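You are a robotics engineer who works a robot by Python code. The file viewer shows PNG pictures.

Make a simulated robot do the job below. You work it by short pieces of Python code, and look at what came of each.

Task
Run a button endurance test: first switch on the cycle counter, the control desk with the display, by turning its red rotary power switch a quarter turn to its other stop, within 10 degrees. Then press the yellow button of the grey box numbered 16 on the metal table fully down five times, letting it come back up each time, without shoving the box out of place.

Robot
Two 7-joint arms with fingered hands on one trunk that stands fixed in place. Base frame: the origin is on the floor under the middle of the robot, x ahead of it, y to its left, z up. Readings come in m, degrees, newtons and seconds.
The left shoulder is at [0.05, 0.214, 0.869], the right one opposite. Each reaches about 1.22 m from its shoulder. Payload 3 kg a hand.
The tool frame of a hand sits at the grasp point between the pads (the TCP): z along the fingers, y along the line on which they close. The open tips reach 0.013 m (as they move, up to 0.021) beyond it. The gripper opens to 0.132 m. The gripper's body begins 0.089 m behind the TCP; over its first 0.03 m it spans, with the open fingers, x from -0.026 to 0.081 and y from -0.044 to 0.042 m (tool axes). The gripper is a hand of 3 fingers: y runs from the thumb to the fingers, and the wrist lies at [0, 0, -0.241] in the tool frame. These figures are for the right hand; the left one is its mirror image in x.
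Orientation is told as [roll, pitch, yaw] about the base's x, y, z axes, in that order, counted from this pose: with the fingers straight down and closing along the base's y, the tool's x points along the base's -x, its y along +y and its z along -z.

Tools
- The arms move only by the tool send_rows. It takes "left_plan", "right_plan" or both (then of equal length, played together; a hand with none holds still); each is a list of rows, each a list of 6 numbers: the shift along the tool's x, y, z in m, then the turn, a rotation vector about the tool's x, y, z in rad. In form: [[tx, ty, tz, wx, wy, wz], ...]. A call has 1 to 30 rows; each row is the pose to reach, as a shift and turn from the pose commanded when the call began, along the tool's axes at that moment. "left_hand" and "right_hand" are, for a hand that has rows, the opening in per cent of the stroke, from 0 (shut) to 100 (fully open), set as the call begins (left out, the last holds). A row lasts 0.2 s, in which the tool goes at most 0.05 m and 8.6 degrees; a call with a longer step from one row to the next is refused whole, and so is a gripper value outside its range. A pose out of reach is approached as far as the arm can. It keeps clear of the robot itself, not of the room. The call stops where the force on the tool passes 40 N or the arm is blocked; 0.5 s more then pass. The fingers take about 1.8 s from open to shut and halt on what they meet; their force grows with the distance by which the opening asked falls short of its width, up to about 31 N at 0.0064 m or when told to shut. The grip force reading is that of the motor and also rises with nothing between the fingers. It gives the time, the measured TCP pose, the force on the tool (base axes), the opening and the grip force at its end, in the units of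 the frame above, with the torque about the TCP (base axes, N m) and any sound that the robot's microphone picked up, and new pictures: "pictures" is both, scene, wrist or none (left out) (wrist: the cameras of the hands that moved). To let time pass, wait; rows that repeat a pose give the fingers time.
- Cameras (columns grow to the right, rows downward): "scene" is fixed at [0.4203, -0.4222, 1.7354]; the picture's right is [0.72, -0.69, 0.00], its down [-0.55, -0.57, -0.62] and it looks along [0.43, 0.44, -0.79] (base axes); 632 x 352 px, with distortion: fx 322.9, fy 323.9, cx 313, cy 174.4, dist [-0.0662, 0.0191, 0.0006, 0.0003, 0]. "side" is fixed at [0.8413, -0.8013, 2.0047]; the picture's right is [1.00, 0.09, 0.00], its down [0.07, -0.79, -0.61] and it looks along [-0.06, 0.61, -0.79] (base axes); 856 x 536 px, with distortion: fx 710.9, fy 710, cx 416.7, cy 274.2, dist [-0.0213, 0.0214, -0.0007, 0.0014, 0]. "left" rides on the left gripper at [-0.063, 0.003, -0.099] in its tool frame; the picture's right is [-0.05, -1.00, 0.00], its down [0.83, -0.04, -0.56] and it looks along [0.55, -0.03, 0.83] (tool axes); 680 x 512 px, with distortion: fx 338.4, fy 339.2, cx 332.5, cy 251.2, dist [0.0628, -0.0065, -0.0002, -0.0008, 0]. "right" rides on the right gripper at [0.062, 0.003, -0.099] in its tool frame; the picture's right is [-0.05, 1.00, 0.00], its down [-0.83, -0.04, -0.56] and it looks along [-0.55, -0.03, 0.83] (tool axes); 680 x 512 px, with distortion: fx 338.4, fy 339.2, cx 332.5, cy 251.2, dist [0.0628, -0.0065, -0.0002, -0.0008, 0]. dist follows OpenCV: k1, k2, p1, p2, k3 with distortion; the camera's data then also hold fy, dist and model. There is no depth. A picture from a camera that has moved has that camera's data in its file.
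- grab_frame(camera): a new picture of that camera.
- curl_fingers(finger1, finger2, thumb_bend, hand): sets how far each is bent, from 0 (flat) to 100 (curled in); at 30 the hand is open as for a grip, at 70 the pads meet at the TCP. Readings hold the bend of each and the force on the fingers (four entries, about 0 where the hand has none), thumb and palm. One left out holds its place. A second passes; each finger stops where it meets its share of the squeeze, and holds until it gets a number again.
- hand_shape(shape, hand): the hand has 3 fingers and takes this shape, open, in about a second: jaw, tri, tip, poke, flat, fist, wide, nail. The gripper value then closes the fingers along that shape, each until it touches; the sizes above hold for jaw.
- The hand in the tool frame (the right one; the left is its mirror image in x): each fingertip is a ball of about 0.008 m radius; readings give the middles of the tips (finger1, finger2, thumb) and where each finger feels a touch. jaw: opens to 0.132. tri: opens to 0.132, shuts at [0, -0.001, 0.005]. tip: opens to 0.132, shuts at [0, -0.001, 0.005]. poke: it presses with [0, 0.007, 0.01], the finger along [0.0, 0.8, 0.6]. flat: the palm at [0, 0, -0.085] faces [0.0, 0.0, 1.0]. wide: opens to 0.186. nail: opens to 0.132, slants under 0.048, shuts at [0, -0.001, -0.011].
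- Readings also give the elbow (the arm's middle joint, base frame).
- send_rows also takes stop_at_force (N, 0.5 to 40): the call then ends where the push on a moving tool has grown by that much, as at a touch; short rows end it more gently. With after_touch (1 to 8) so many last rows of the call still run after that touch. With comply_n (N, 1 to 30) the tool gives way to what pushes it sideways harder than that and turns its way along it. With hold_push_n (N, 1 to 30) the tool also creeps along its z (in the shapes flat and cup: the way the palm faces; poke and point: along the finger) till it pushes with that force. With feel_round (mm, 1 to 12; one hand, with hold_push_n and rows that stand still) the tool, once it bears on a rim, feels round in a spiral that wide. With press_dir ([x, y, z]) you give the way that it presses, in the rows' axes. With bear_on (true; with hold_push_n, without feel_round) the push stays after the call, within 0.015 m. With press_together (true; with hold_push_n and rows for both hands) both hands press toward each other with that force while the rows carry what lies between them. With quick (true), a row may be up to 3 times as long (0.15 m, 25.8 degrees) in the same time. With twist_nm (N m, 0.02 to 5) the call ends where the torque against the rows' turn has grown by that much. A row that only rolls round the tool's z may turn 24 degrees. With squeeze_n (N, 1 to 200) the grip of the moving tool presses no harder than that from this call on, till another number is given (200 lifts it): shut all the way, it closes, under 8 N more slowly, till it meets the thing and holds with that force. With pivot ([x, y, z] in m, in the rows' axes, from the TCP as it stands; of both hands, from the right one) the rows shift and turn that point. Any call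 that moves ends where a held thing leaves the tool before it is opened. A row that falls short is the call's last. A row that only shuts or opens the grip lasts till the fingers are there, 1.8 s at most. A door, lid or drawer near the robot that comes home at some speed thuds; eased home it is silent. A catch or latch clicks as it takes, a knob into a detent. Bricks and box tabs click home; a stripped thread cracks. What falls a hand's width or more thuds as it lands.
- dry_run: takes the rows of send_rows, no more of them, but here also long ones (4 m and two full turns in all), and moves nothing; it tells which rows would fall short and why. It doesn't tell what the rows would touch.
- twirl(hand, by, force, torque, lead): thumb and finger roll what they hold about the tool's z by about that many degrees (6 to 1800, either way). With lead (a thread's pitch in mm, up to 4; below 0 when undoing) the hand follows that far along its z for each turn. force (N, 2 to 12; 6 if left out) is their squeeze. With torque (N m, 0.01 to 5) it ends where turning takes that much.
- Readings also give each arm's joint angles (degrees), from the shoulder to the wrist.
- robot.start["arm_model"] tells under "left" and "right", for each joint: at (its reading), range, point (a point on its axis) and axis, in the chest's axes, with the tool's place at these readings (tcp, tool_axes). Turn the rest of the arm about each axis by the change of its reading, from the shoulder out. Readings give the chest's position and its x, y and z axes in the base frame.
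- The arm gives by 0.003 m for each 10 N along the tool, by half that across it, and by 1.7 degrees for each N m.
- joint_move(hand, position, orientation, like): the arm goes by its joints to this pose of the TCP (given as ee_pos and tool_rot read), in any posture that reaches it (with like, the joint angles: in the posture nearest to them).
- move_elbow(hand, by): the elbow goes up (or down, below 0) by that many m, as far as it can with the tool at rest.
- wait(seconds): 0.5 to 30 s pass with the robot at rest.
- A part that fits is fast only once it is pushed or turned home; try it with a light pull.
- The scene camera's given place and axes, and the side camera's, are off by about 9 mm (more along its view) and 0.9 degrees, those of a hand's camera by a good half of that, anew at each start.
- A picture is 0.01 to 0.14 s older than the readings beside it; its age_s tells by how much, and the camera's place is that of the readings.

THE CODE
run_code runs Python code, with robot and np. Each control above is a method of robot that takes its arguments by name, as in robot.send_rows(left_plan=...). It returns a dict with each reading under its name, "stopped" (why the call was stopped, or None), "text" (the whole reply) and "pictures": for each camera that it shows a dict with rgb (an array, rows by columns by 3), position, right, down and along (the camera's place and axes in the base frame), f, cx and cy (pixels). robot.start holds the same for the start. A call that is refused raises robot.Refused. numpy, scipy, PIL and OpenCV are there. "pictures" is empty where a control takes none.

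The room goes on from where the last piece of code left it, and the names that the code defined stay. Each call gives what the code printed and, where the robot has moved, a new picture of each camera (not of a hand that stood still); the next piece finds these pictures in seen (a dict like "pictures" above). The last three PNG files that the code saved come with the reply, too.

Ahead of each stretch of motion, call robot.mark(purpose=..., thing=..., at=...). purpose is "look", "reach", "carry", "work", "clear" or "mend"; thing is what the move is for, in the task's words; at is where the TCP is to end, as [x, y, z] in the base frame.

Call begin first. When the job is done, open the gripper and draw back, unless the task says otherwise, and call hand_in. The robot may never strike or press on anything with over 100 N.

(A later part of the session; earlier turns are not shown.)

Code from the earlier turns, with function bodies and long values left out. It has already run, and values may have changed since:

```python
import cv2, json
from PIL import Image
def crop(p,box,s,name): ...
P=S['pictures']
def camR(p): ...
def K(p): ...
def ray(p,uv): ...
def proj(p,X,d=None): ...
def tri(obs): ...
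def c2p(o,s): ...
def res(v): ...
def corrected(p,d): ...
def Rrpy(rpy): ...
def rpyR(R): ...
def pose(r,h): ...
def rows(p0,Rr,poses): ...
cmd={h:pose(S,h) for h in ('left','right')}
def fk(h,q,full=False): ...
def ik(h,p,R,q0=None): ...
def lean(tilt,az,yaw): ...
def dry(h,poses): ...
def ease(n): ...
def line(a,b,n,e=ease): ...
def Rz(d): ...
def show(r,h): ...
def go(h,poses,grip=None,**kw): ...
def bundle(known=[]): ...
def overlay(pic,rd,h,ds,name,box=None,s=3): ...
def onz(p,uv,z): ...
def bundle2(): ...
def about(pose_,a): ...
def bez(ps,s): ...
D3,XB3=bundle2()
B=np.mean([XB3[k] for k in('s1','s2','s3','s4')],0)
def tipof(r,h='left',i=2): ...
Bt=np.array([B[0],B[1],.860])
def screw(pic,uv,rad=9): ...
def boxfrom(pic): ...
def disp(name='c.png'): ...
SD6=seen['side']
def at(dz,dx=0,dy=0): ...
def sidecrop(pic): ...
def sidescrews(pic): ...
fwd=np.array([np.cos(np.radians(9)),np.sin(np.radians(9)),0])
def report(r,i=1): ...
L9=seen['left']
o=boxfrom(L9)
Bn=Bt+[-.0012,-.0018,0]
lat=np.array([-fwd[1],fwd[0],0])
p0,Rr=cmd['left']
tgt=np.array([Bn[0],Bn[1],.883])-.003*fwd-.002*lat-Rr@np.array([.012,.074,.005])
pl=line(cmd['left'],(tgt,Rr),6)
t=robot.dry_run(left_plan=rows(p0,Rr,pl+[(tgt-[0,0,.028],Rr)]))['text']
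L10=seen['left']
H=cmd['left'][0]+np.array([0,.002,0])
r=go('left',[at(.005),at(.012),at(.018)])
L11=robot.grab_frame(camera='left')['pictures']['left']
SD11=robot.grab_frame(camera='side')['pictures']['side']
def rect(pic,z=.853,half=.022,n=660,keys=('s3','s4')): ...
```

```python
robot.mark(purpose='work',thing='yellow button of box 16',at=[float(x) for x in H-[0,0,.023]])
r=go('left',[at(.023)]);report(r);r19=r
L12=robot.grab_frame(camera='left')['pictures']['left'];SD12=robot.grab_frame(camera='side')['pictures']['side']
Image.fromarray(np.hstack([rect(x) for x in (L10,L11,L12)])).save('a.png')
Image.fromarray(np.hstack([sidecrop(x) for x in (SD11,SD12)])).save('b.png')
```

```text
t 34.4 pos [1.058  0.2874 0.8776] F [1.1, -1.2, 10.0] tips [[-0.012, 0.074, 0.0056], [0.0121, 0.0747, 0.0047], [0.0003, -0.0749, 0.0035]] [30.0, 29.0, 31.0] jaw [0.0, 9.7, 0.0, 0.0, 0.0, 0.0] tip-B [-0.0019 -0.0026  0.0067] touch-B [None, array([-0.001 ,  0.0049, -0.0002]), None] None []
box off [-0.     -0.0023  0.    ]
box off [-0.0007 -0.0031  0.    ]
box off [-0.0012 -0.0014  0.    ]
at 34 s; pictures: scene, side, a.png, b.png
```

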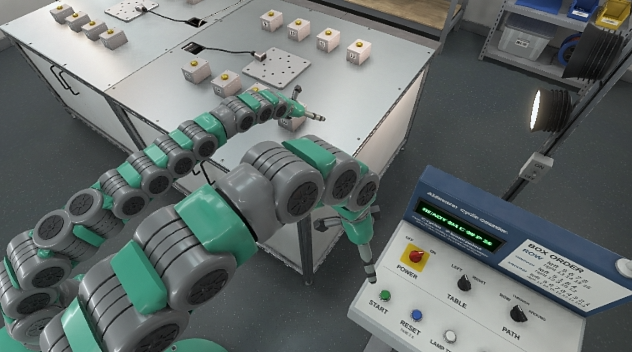

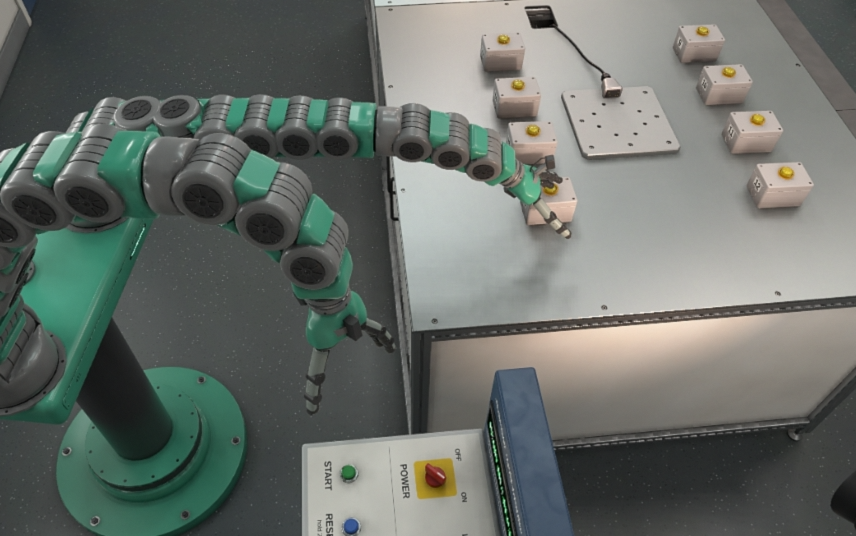

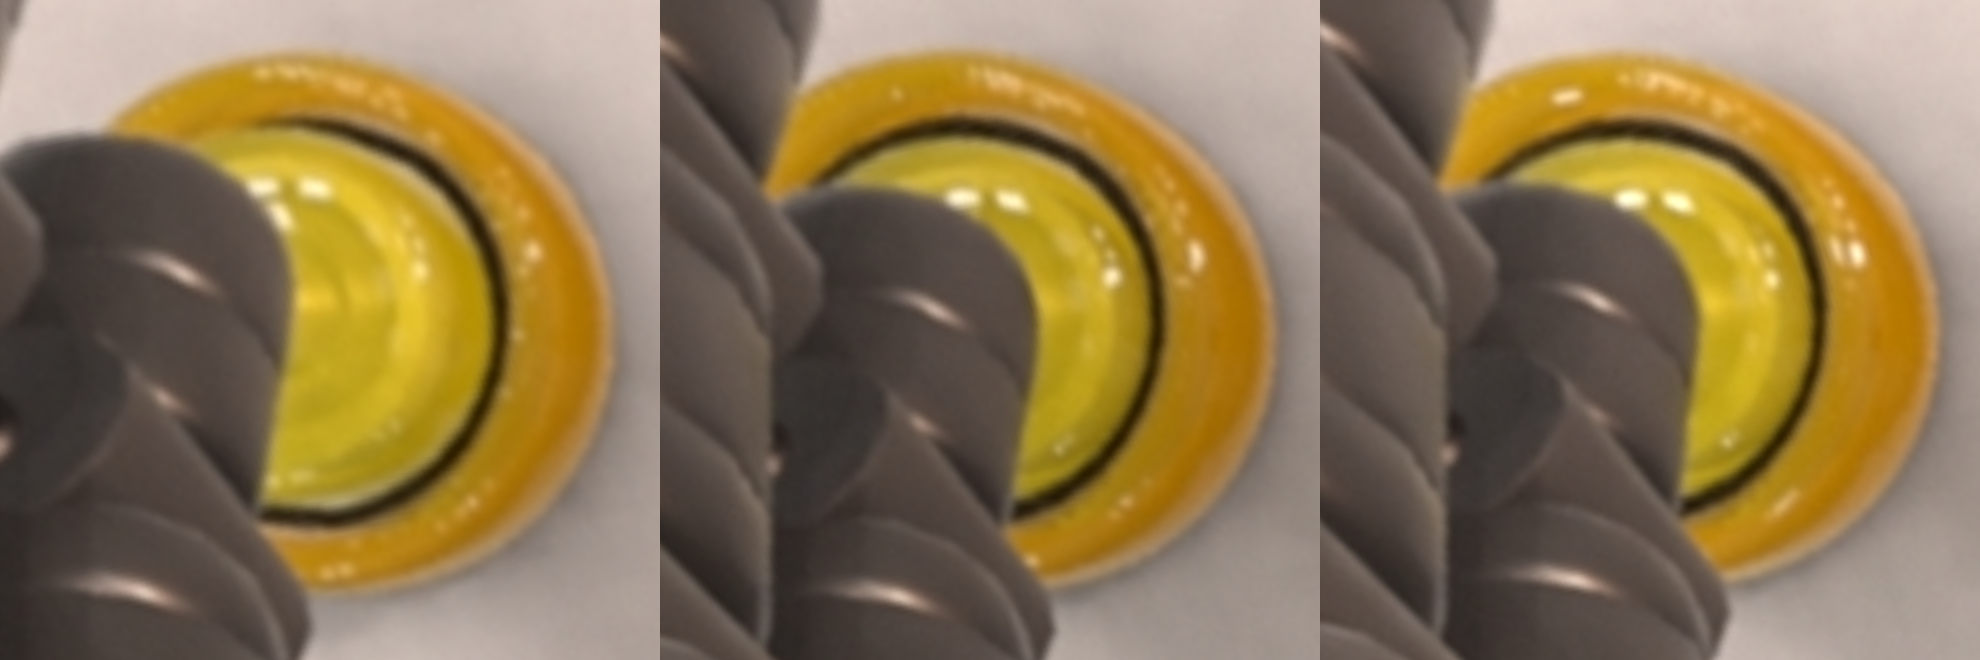

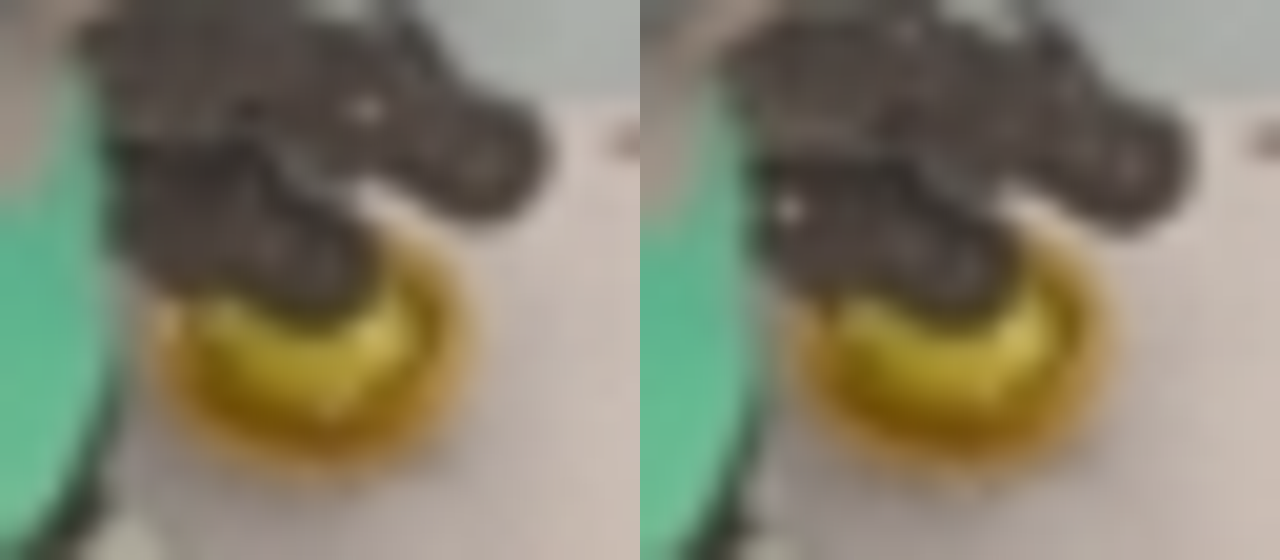

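```python
shots=[]
for n in (3,4,5):
    robot.mark(purpose='work',thing='yellow button of box 16',at=[float(x) for x in H])
    r=go('left',[at(.015),at(.006),at(0)],pictures='wrist');print('up');report(r);shots.append(r['pictures']['left'])
    if r['stopped'] or r['left_finger forces'][1]>0.6 or tipof(r,'left',1)[2]<.876: print('not clear');break
    robot.mark(purpose='work',thing='yellow button of box 16',at=[float(x) for x in H-[0,0,.0225]])
    r=go('left',[at(.008),at(.017),at(.0225)],pictures='wrist');print('down',n);report(r);shots.append(r['pictures']['left'])
    if r['stopped'] or r['left_contact_force'][2]<6: print('not seated');break
ims=[rect(x,n=440) for x in shots]
Image.fromarray(np.vstack([np.hstack(ims[0::2]),np.hstack(ims[1::2])]) if len(ims)%2==0 else np.hstack(ims)).save('a.png')
disp()
```

```text
up
t 35.3 pos [1.0573 0.2887 0.8952] F [-0.3, 0.3, 0.3] tips [[-0.012, 0.074, 0.0056], [0.012, 0.0729, 0.0055], [0.0003, -0.0749, 0.0035]] [30.0, 31.0, 31.0] jaw [0.1, 0.1, 0.0, 0.0, 0.0, 0.1] tip-B [-0.0019 -0.0032  0.0225] touch-B None None []
down 3
t 36.2 pos [1.0561 0.2894 0.878 ] F [0.5, -2.9, 7.3] tips [[-0.012, 0.074, 0.0056], [0.0119, 0.074, 0.0054], [0.0003, -0.0749, 0.0035]] [30.0, 30.0, 31.0] jaw [0.0, 8.2, 0.0, 0.0, 0.0, 0.1] tip-B [-0.0031 -0.0012  0.0064] touch-B [None, array([-0.0026,  0.006 , -0.0003]), None] None []
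up
t 37.3 pos [1.0571 0.2891 0.8947] F [0.6, 0.2, 0.2] tips [[-0.012, 0.074, 0.0056], [0.0124, 0.0743, 0.0062], [0.0003, -0.0749, 0.0035]] [30.0, 30.0, 31.0] jaw [0.0, 0.0, 0.0, 0.0, 0.0, 0.0] tip-B [-0.0019 -0.0014  0.0212] touch-B None None []
down 4
t 38.3 pos [1.0582 0.2879 0.8776] F [0.6, -2.5, 9.5] tips [[-0.012, 0.074, 0.0056], [0.0125, 0.0754, 0.0055], [0.0003, -0.0749, 0.0035]] [30.0, 29.0, 31.0] jaw [0.1, 8.6, 0.0, 0.0, 0.0, 0.1] tip-B [-0.0014 -0.0013  0.0058] touch-B [None, array([-0.0009,  0.0042, -0.0011]), None] None []
up
t 39.5 pos [1.0555 0.2881 0.895 ] F [-0.3, 0.2, -0.8] tips [[-0.012, 0.074, 0.0056], [0.0121, 0.0736, 0.0048], [0.0003, -0.0749, 0.0035]] [30.0, 30.0, 31.0] jaw [0.0, 0.0, 0.1, 0.0, 0.0, 0.0] tip-B [-0.0044 -0.0032  0.0227] touch-B None None []
down 5
t 40.6 pos [1.0571 0.2884 0.8776] F [1.3, -1.9, 7.1] tips [[-0.012, 0.074, 0.0056], [0.0127, 0.075, 0.005], [0.0003, -0.0749, 0.0035]] [30.0, 30.0, 31.0] jaw [0.1, 7.8, 0.0, 0.1, 0.1, 0.0] tip-B [-0.0031 -0.0014  0.0058] touch-B [None, array([-0.0014,  0.0049, -0.0001]), None] None []
box off [-0.0016 -0.0013  0.    ]
box off [-0.001 -0.002  0.   ]
box off [ 0.0013 -0.0022  0.    ]
box off [-0.0016 -0.0018  0.    ]
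box off [-0.    -0.002  0.   ]
box off [ 0.0006 -0.001   0.    ]
at 41 s; pictures: scene, side, a.png, c.png
```

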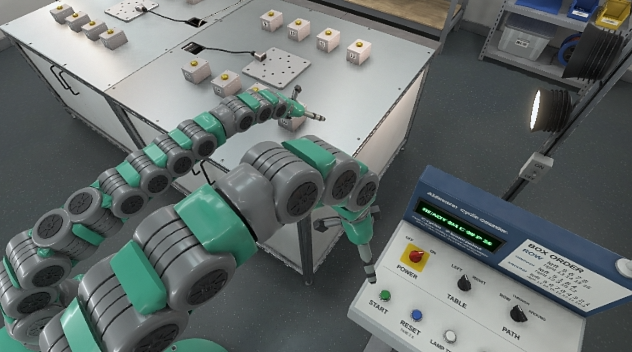

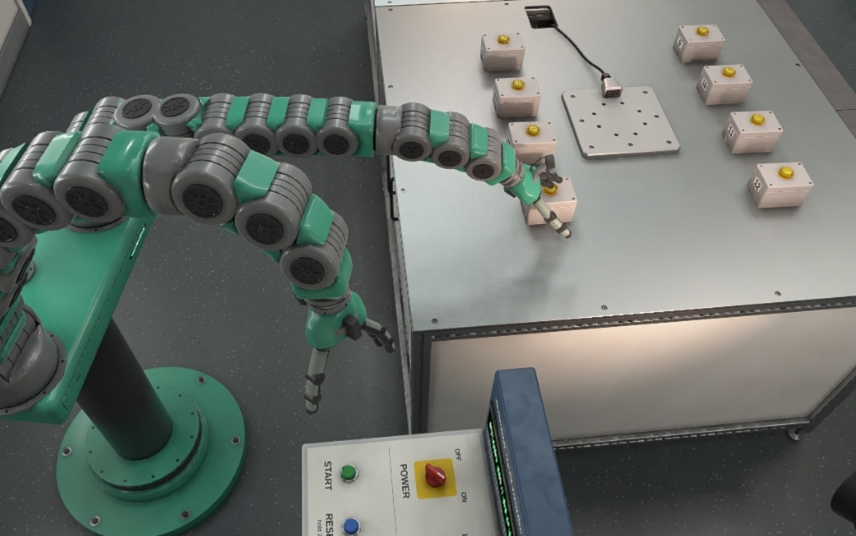

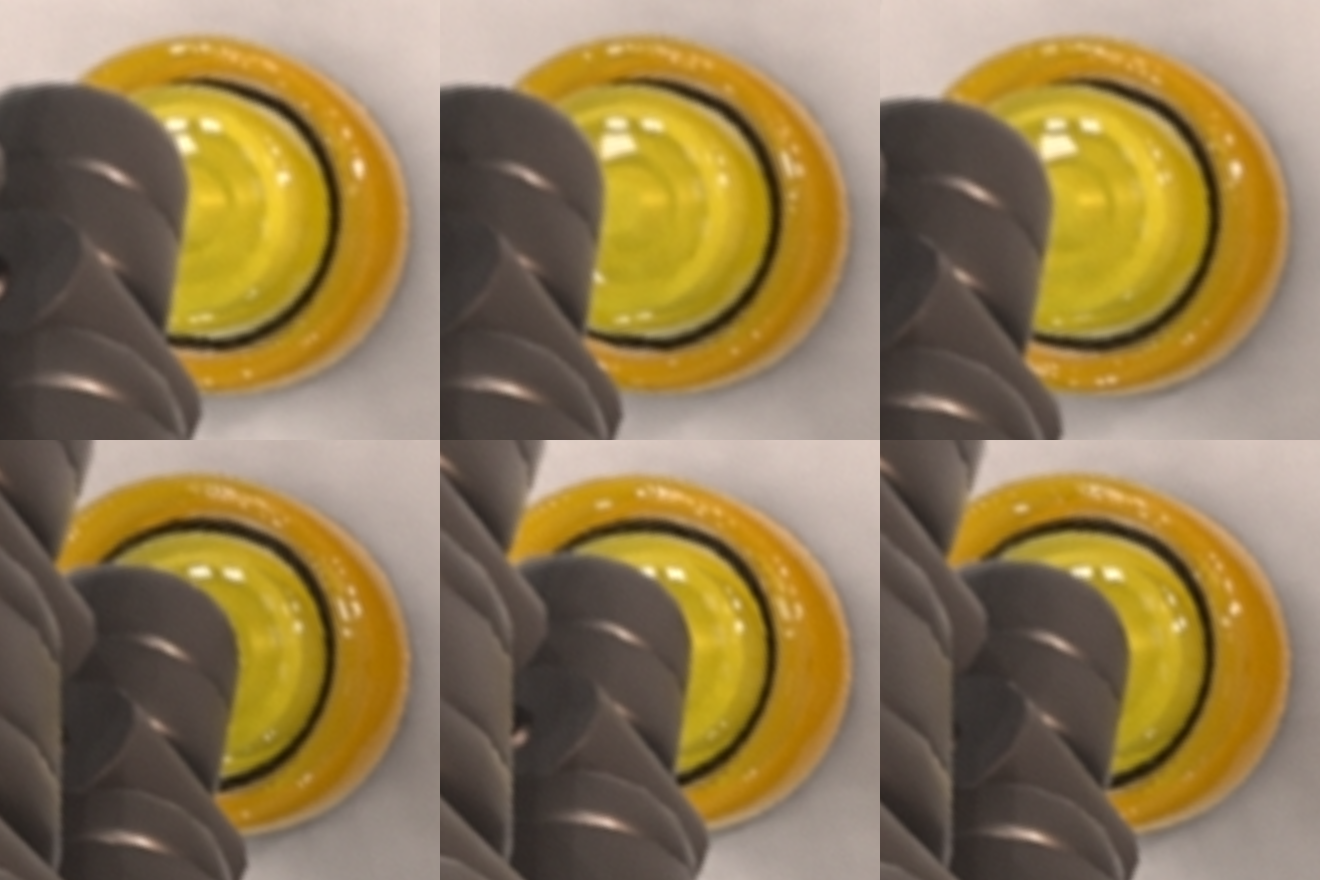

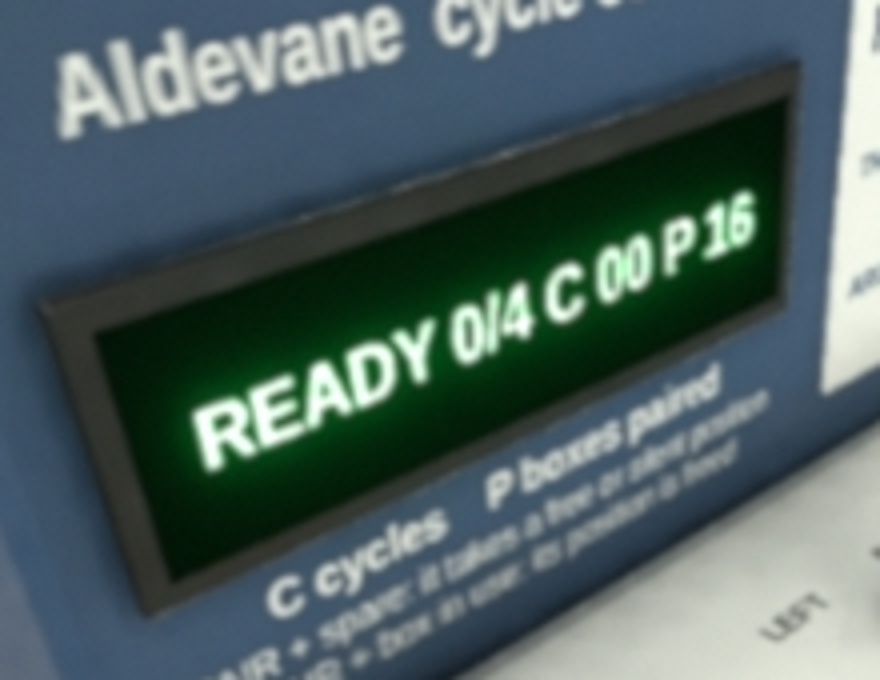

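```python
end=np.array([.90,.27,1.02])
pl=[at(.014),at(.002)]+[(bez([H,H+[0,0,.07],end],s),Rr) for s in (.14,.31,.48,.65,.81,.93,1.)]
p0,_=cmd['left']
t=robot.dry_run(left_plan=rows(p0,Rr,pl))['text'];print(t)
if t.startswith('every'):
    robot.mark(purpose='clear',thing='yellow button of box 16',at=[float(x) for x in end])
    r=go('left',pl);report(r)
    SDf=robot.grab_frame(camera='side')['pictures']['side']
    def sc2(pic,box,s): return np.array(Image.fromarray(pic['rgb']).crop(box).resize(((box[2]-box[0])*s,(box[3]-box[1])*s),Image.BICUBIC))
    Image.fromarray(np.hstack([sc2(x,(510,110,590,232),8) for x in (P['side'],SDf)])).save('a.png')
    Image.fromarray(np.hstack([sc2(x,(400,440,480,515),8) for x in (P['side'],SDf)])).save('b.png')
    disp()
```

```text
every row is in reach
left fingertips at the last pose, as now bent (base frame): [[0.9, 0.344, 1.025], [0.884, 0.343, 1.007], [0.915, 0.195, 1.017]]
t 42.9 pos [0.9008 0.2712 1.0197] F [0.9, 0.3, -0.4] tips [[-0.012, 0.074, 0.0056], [0.0125, 0.0739, 0.0058], [0.0003, -0.0749, 0.0035]] [30.0, 30.0, 31.0] jaw [0.0, 0.0, 0.0, 0.0, 0.0, 0.1] tip-B [-0.1585 -0.0197  0.1464] touch-B None None []
at 43 s; pictures: scene, left, side, a.png, b.png, c.png
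```

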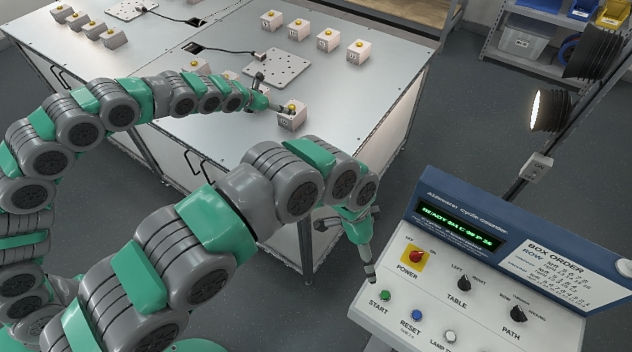

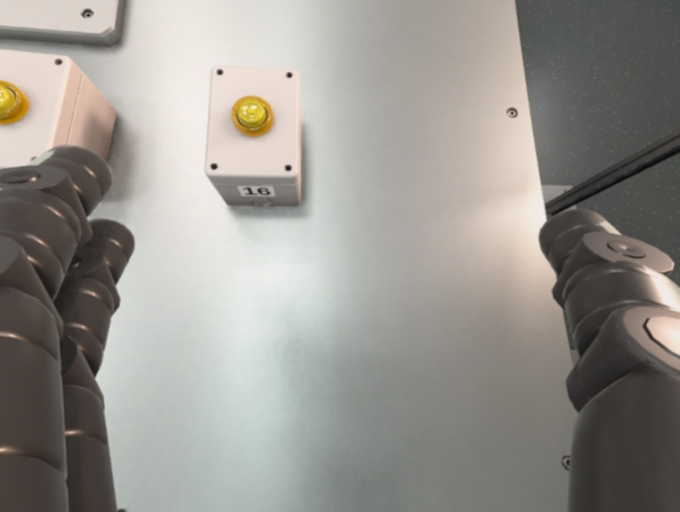

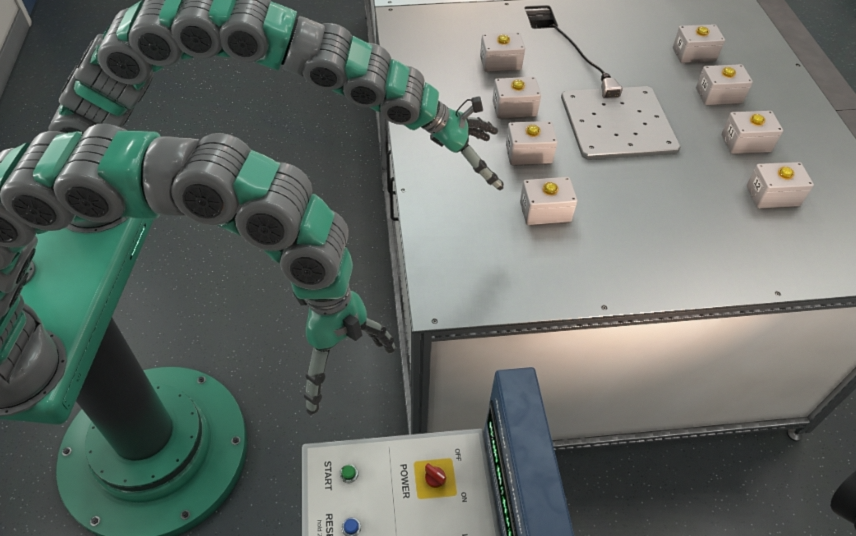

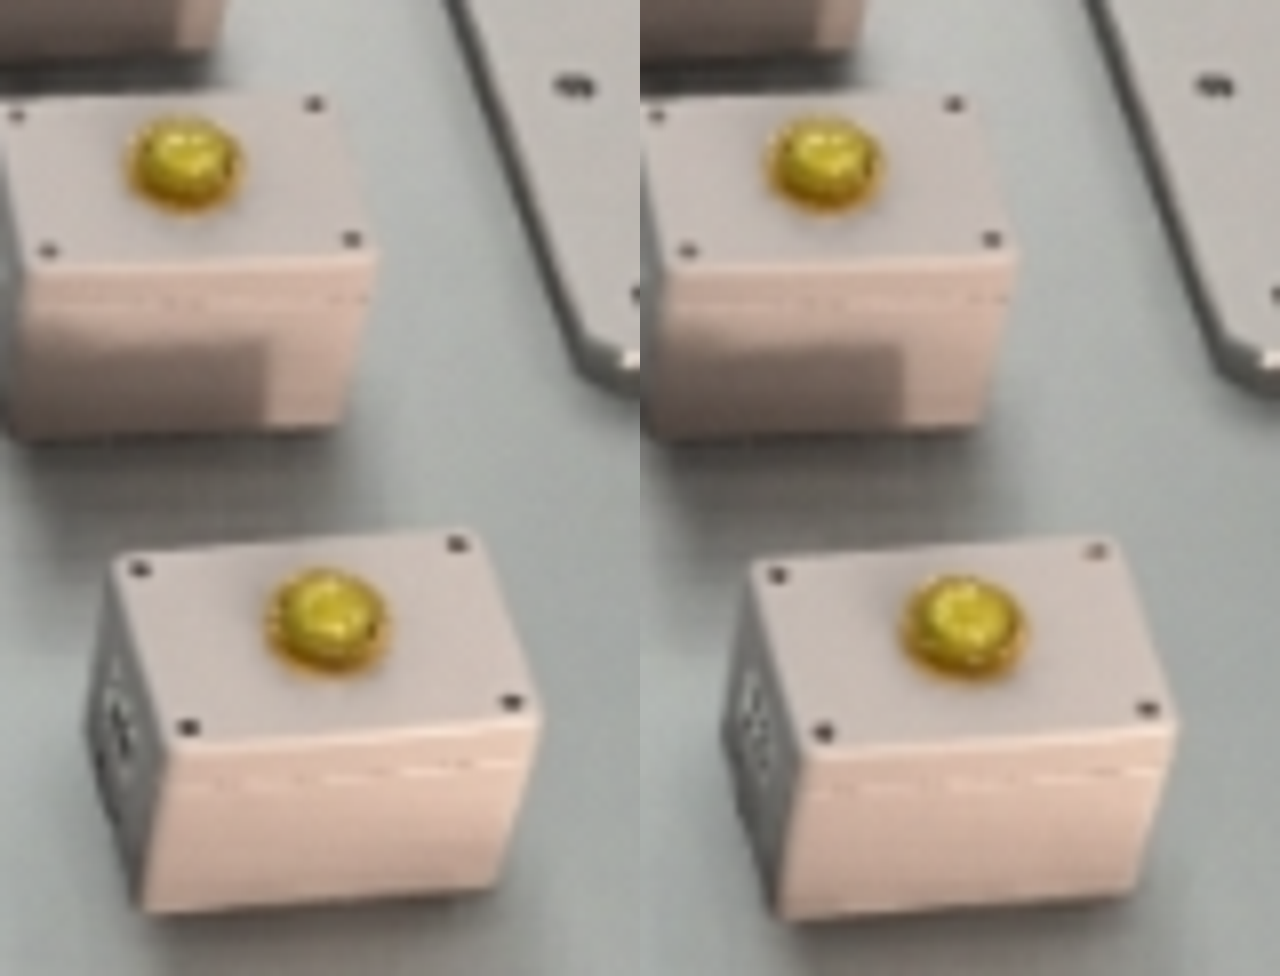

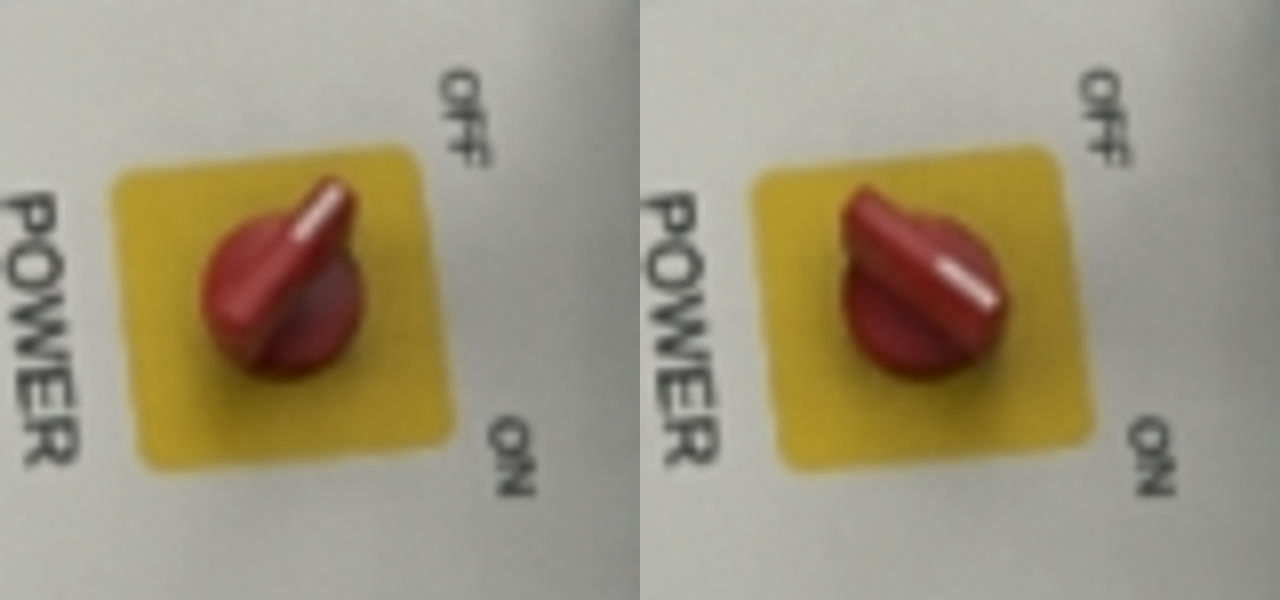

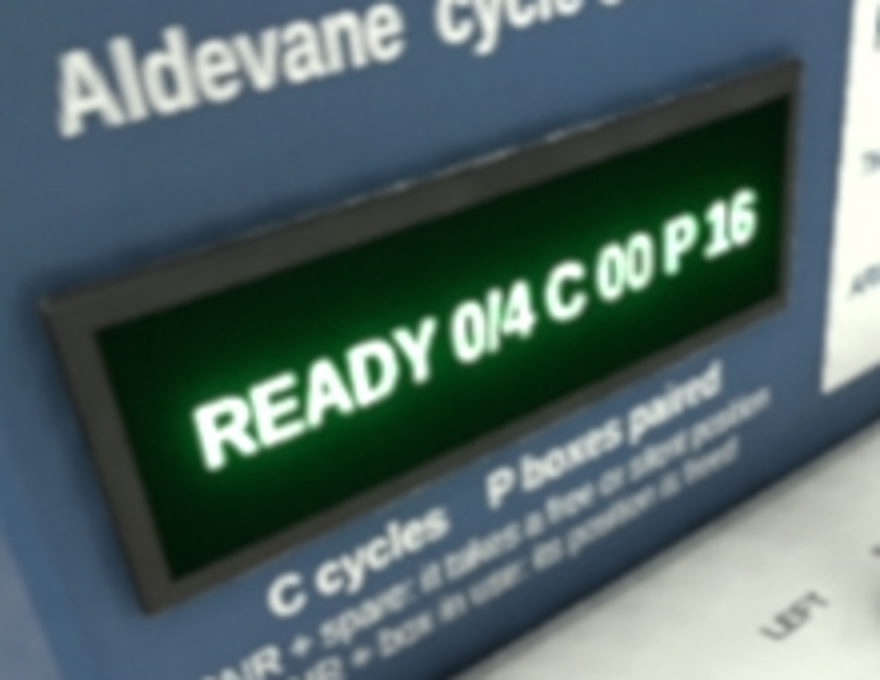

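Request:
hand_in()

```text
Handed in.
```

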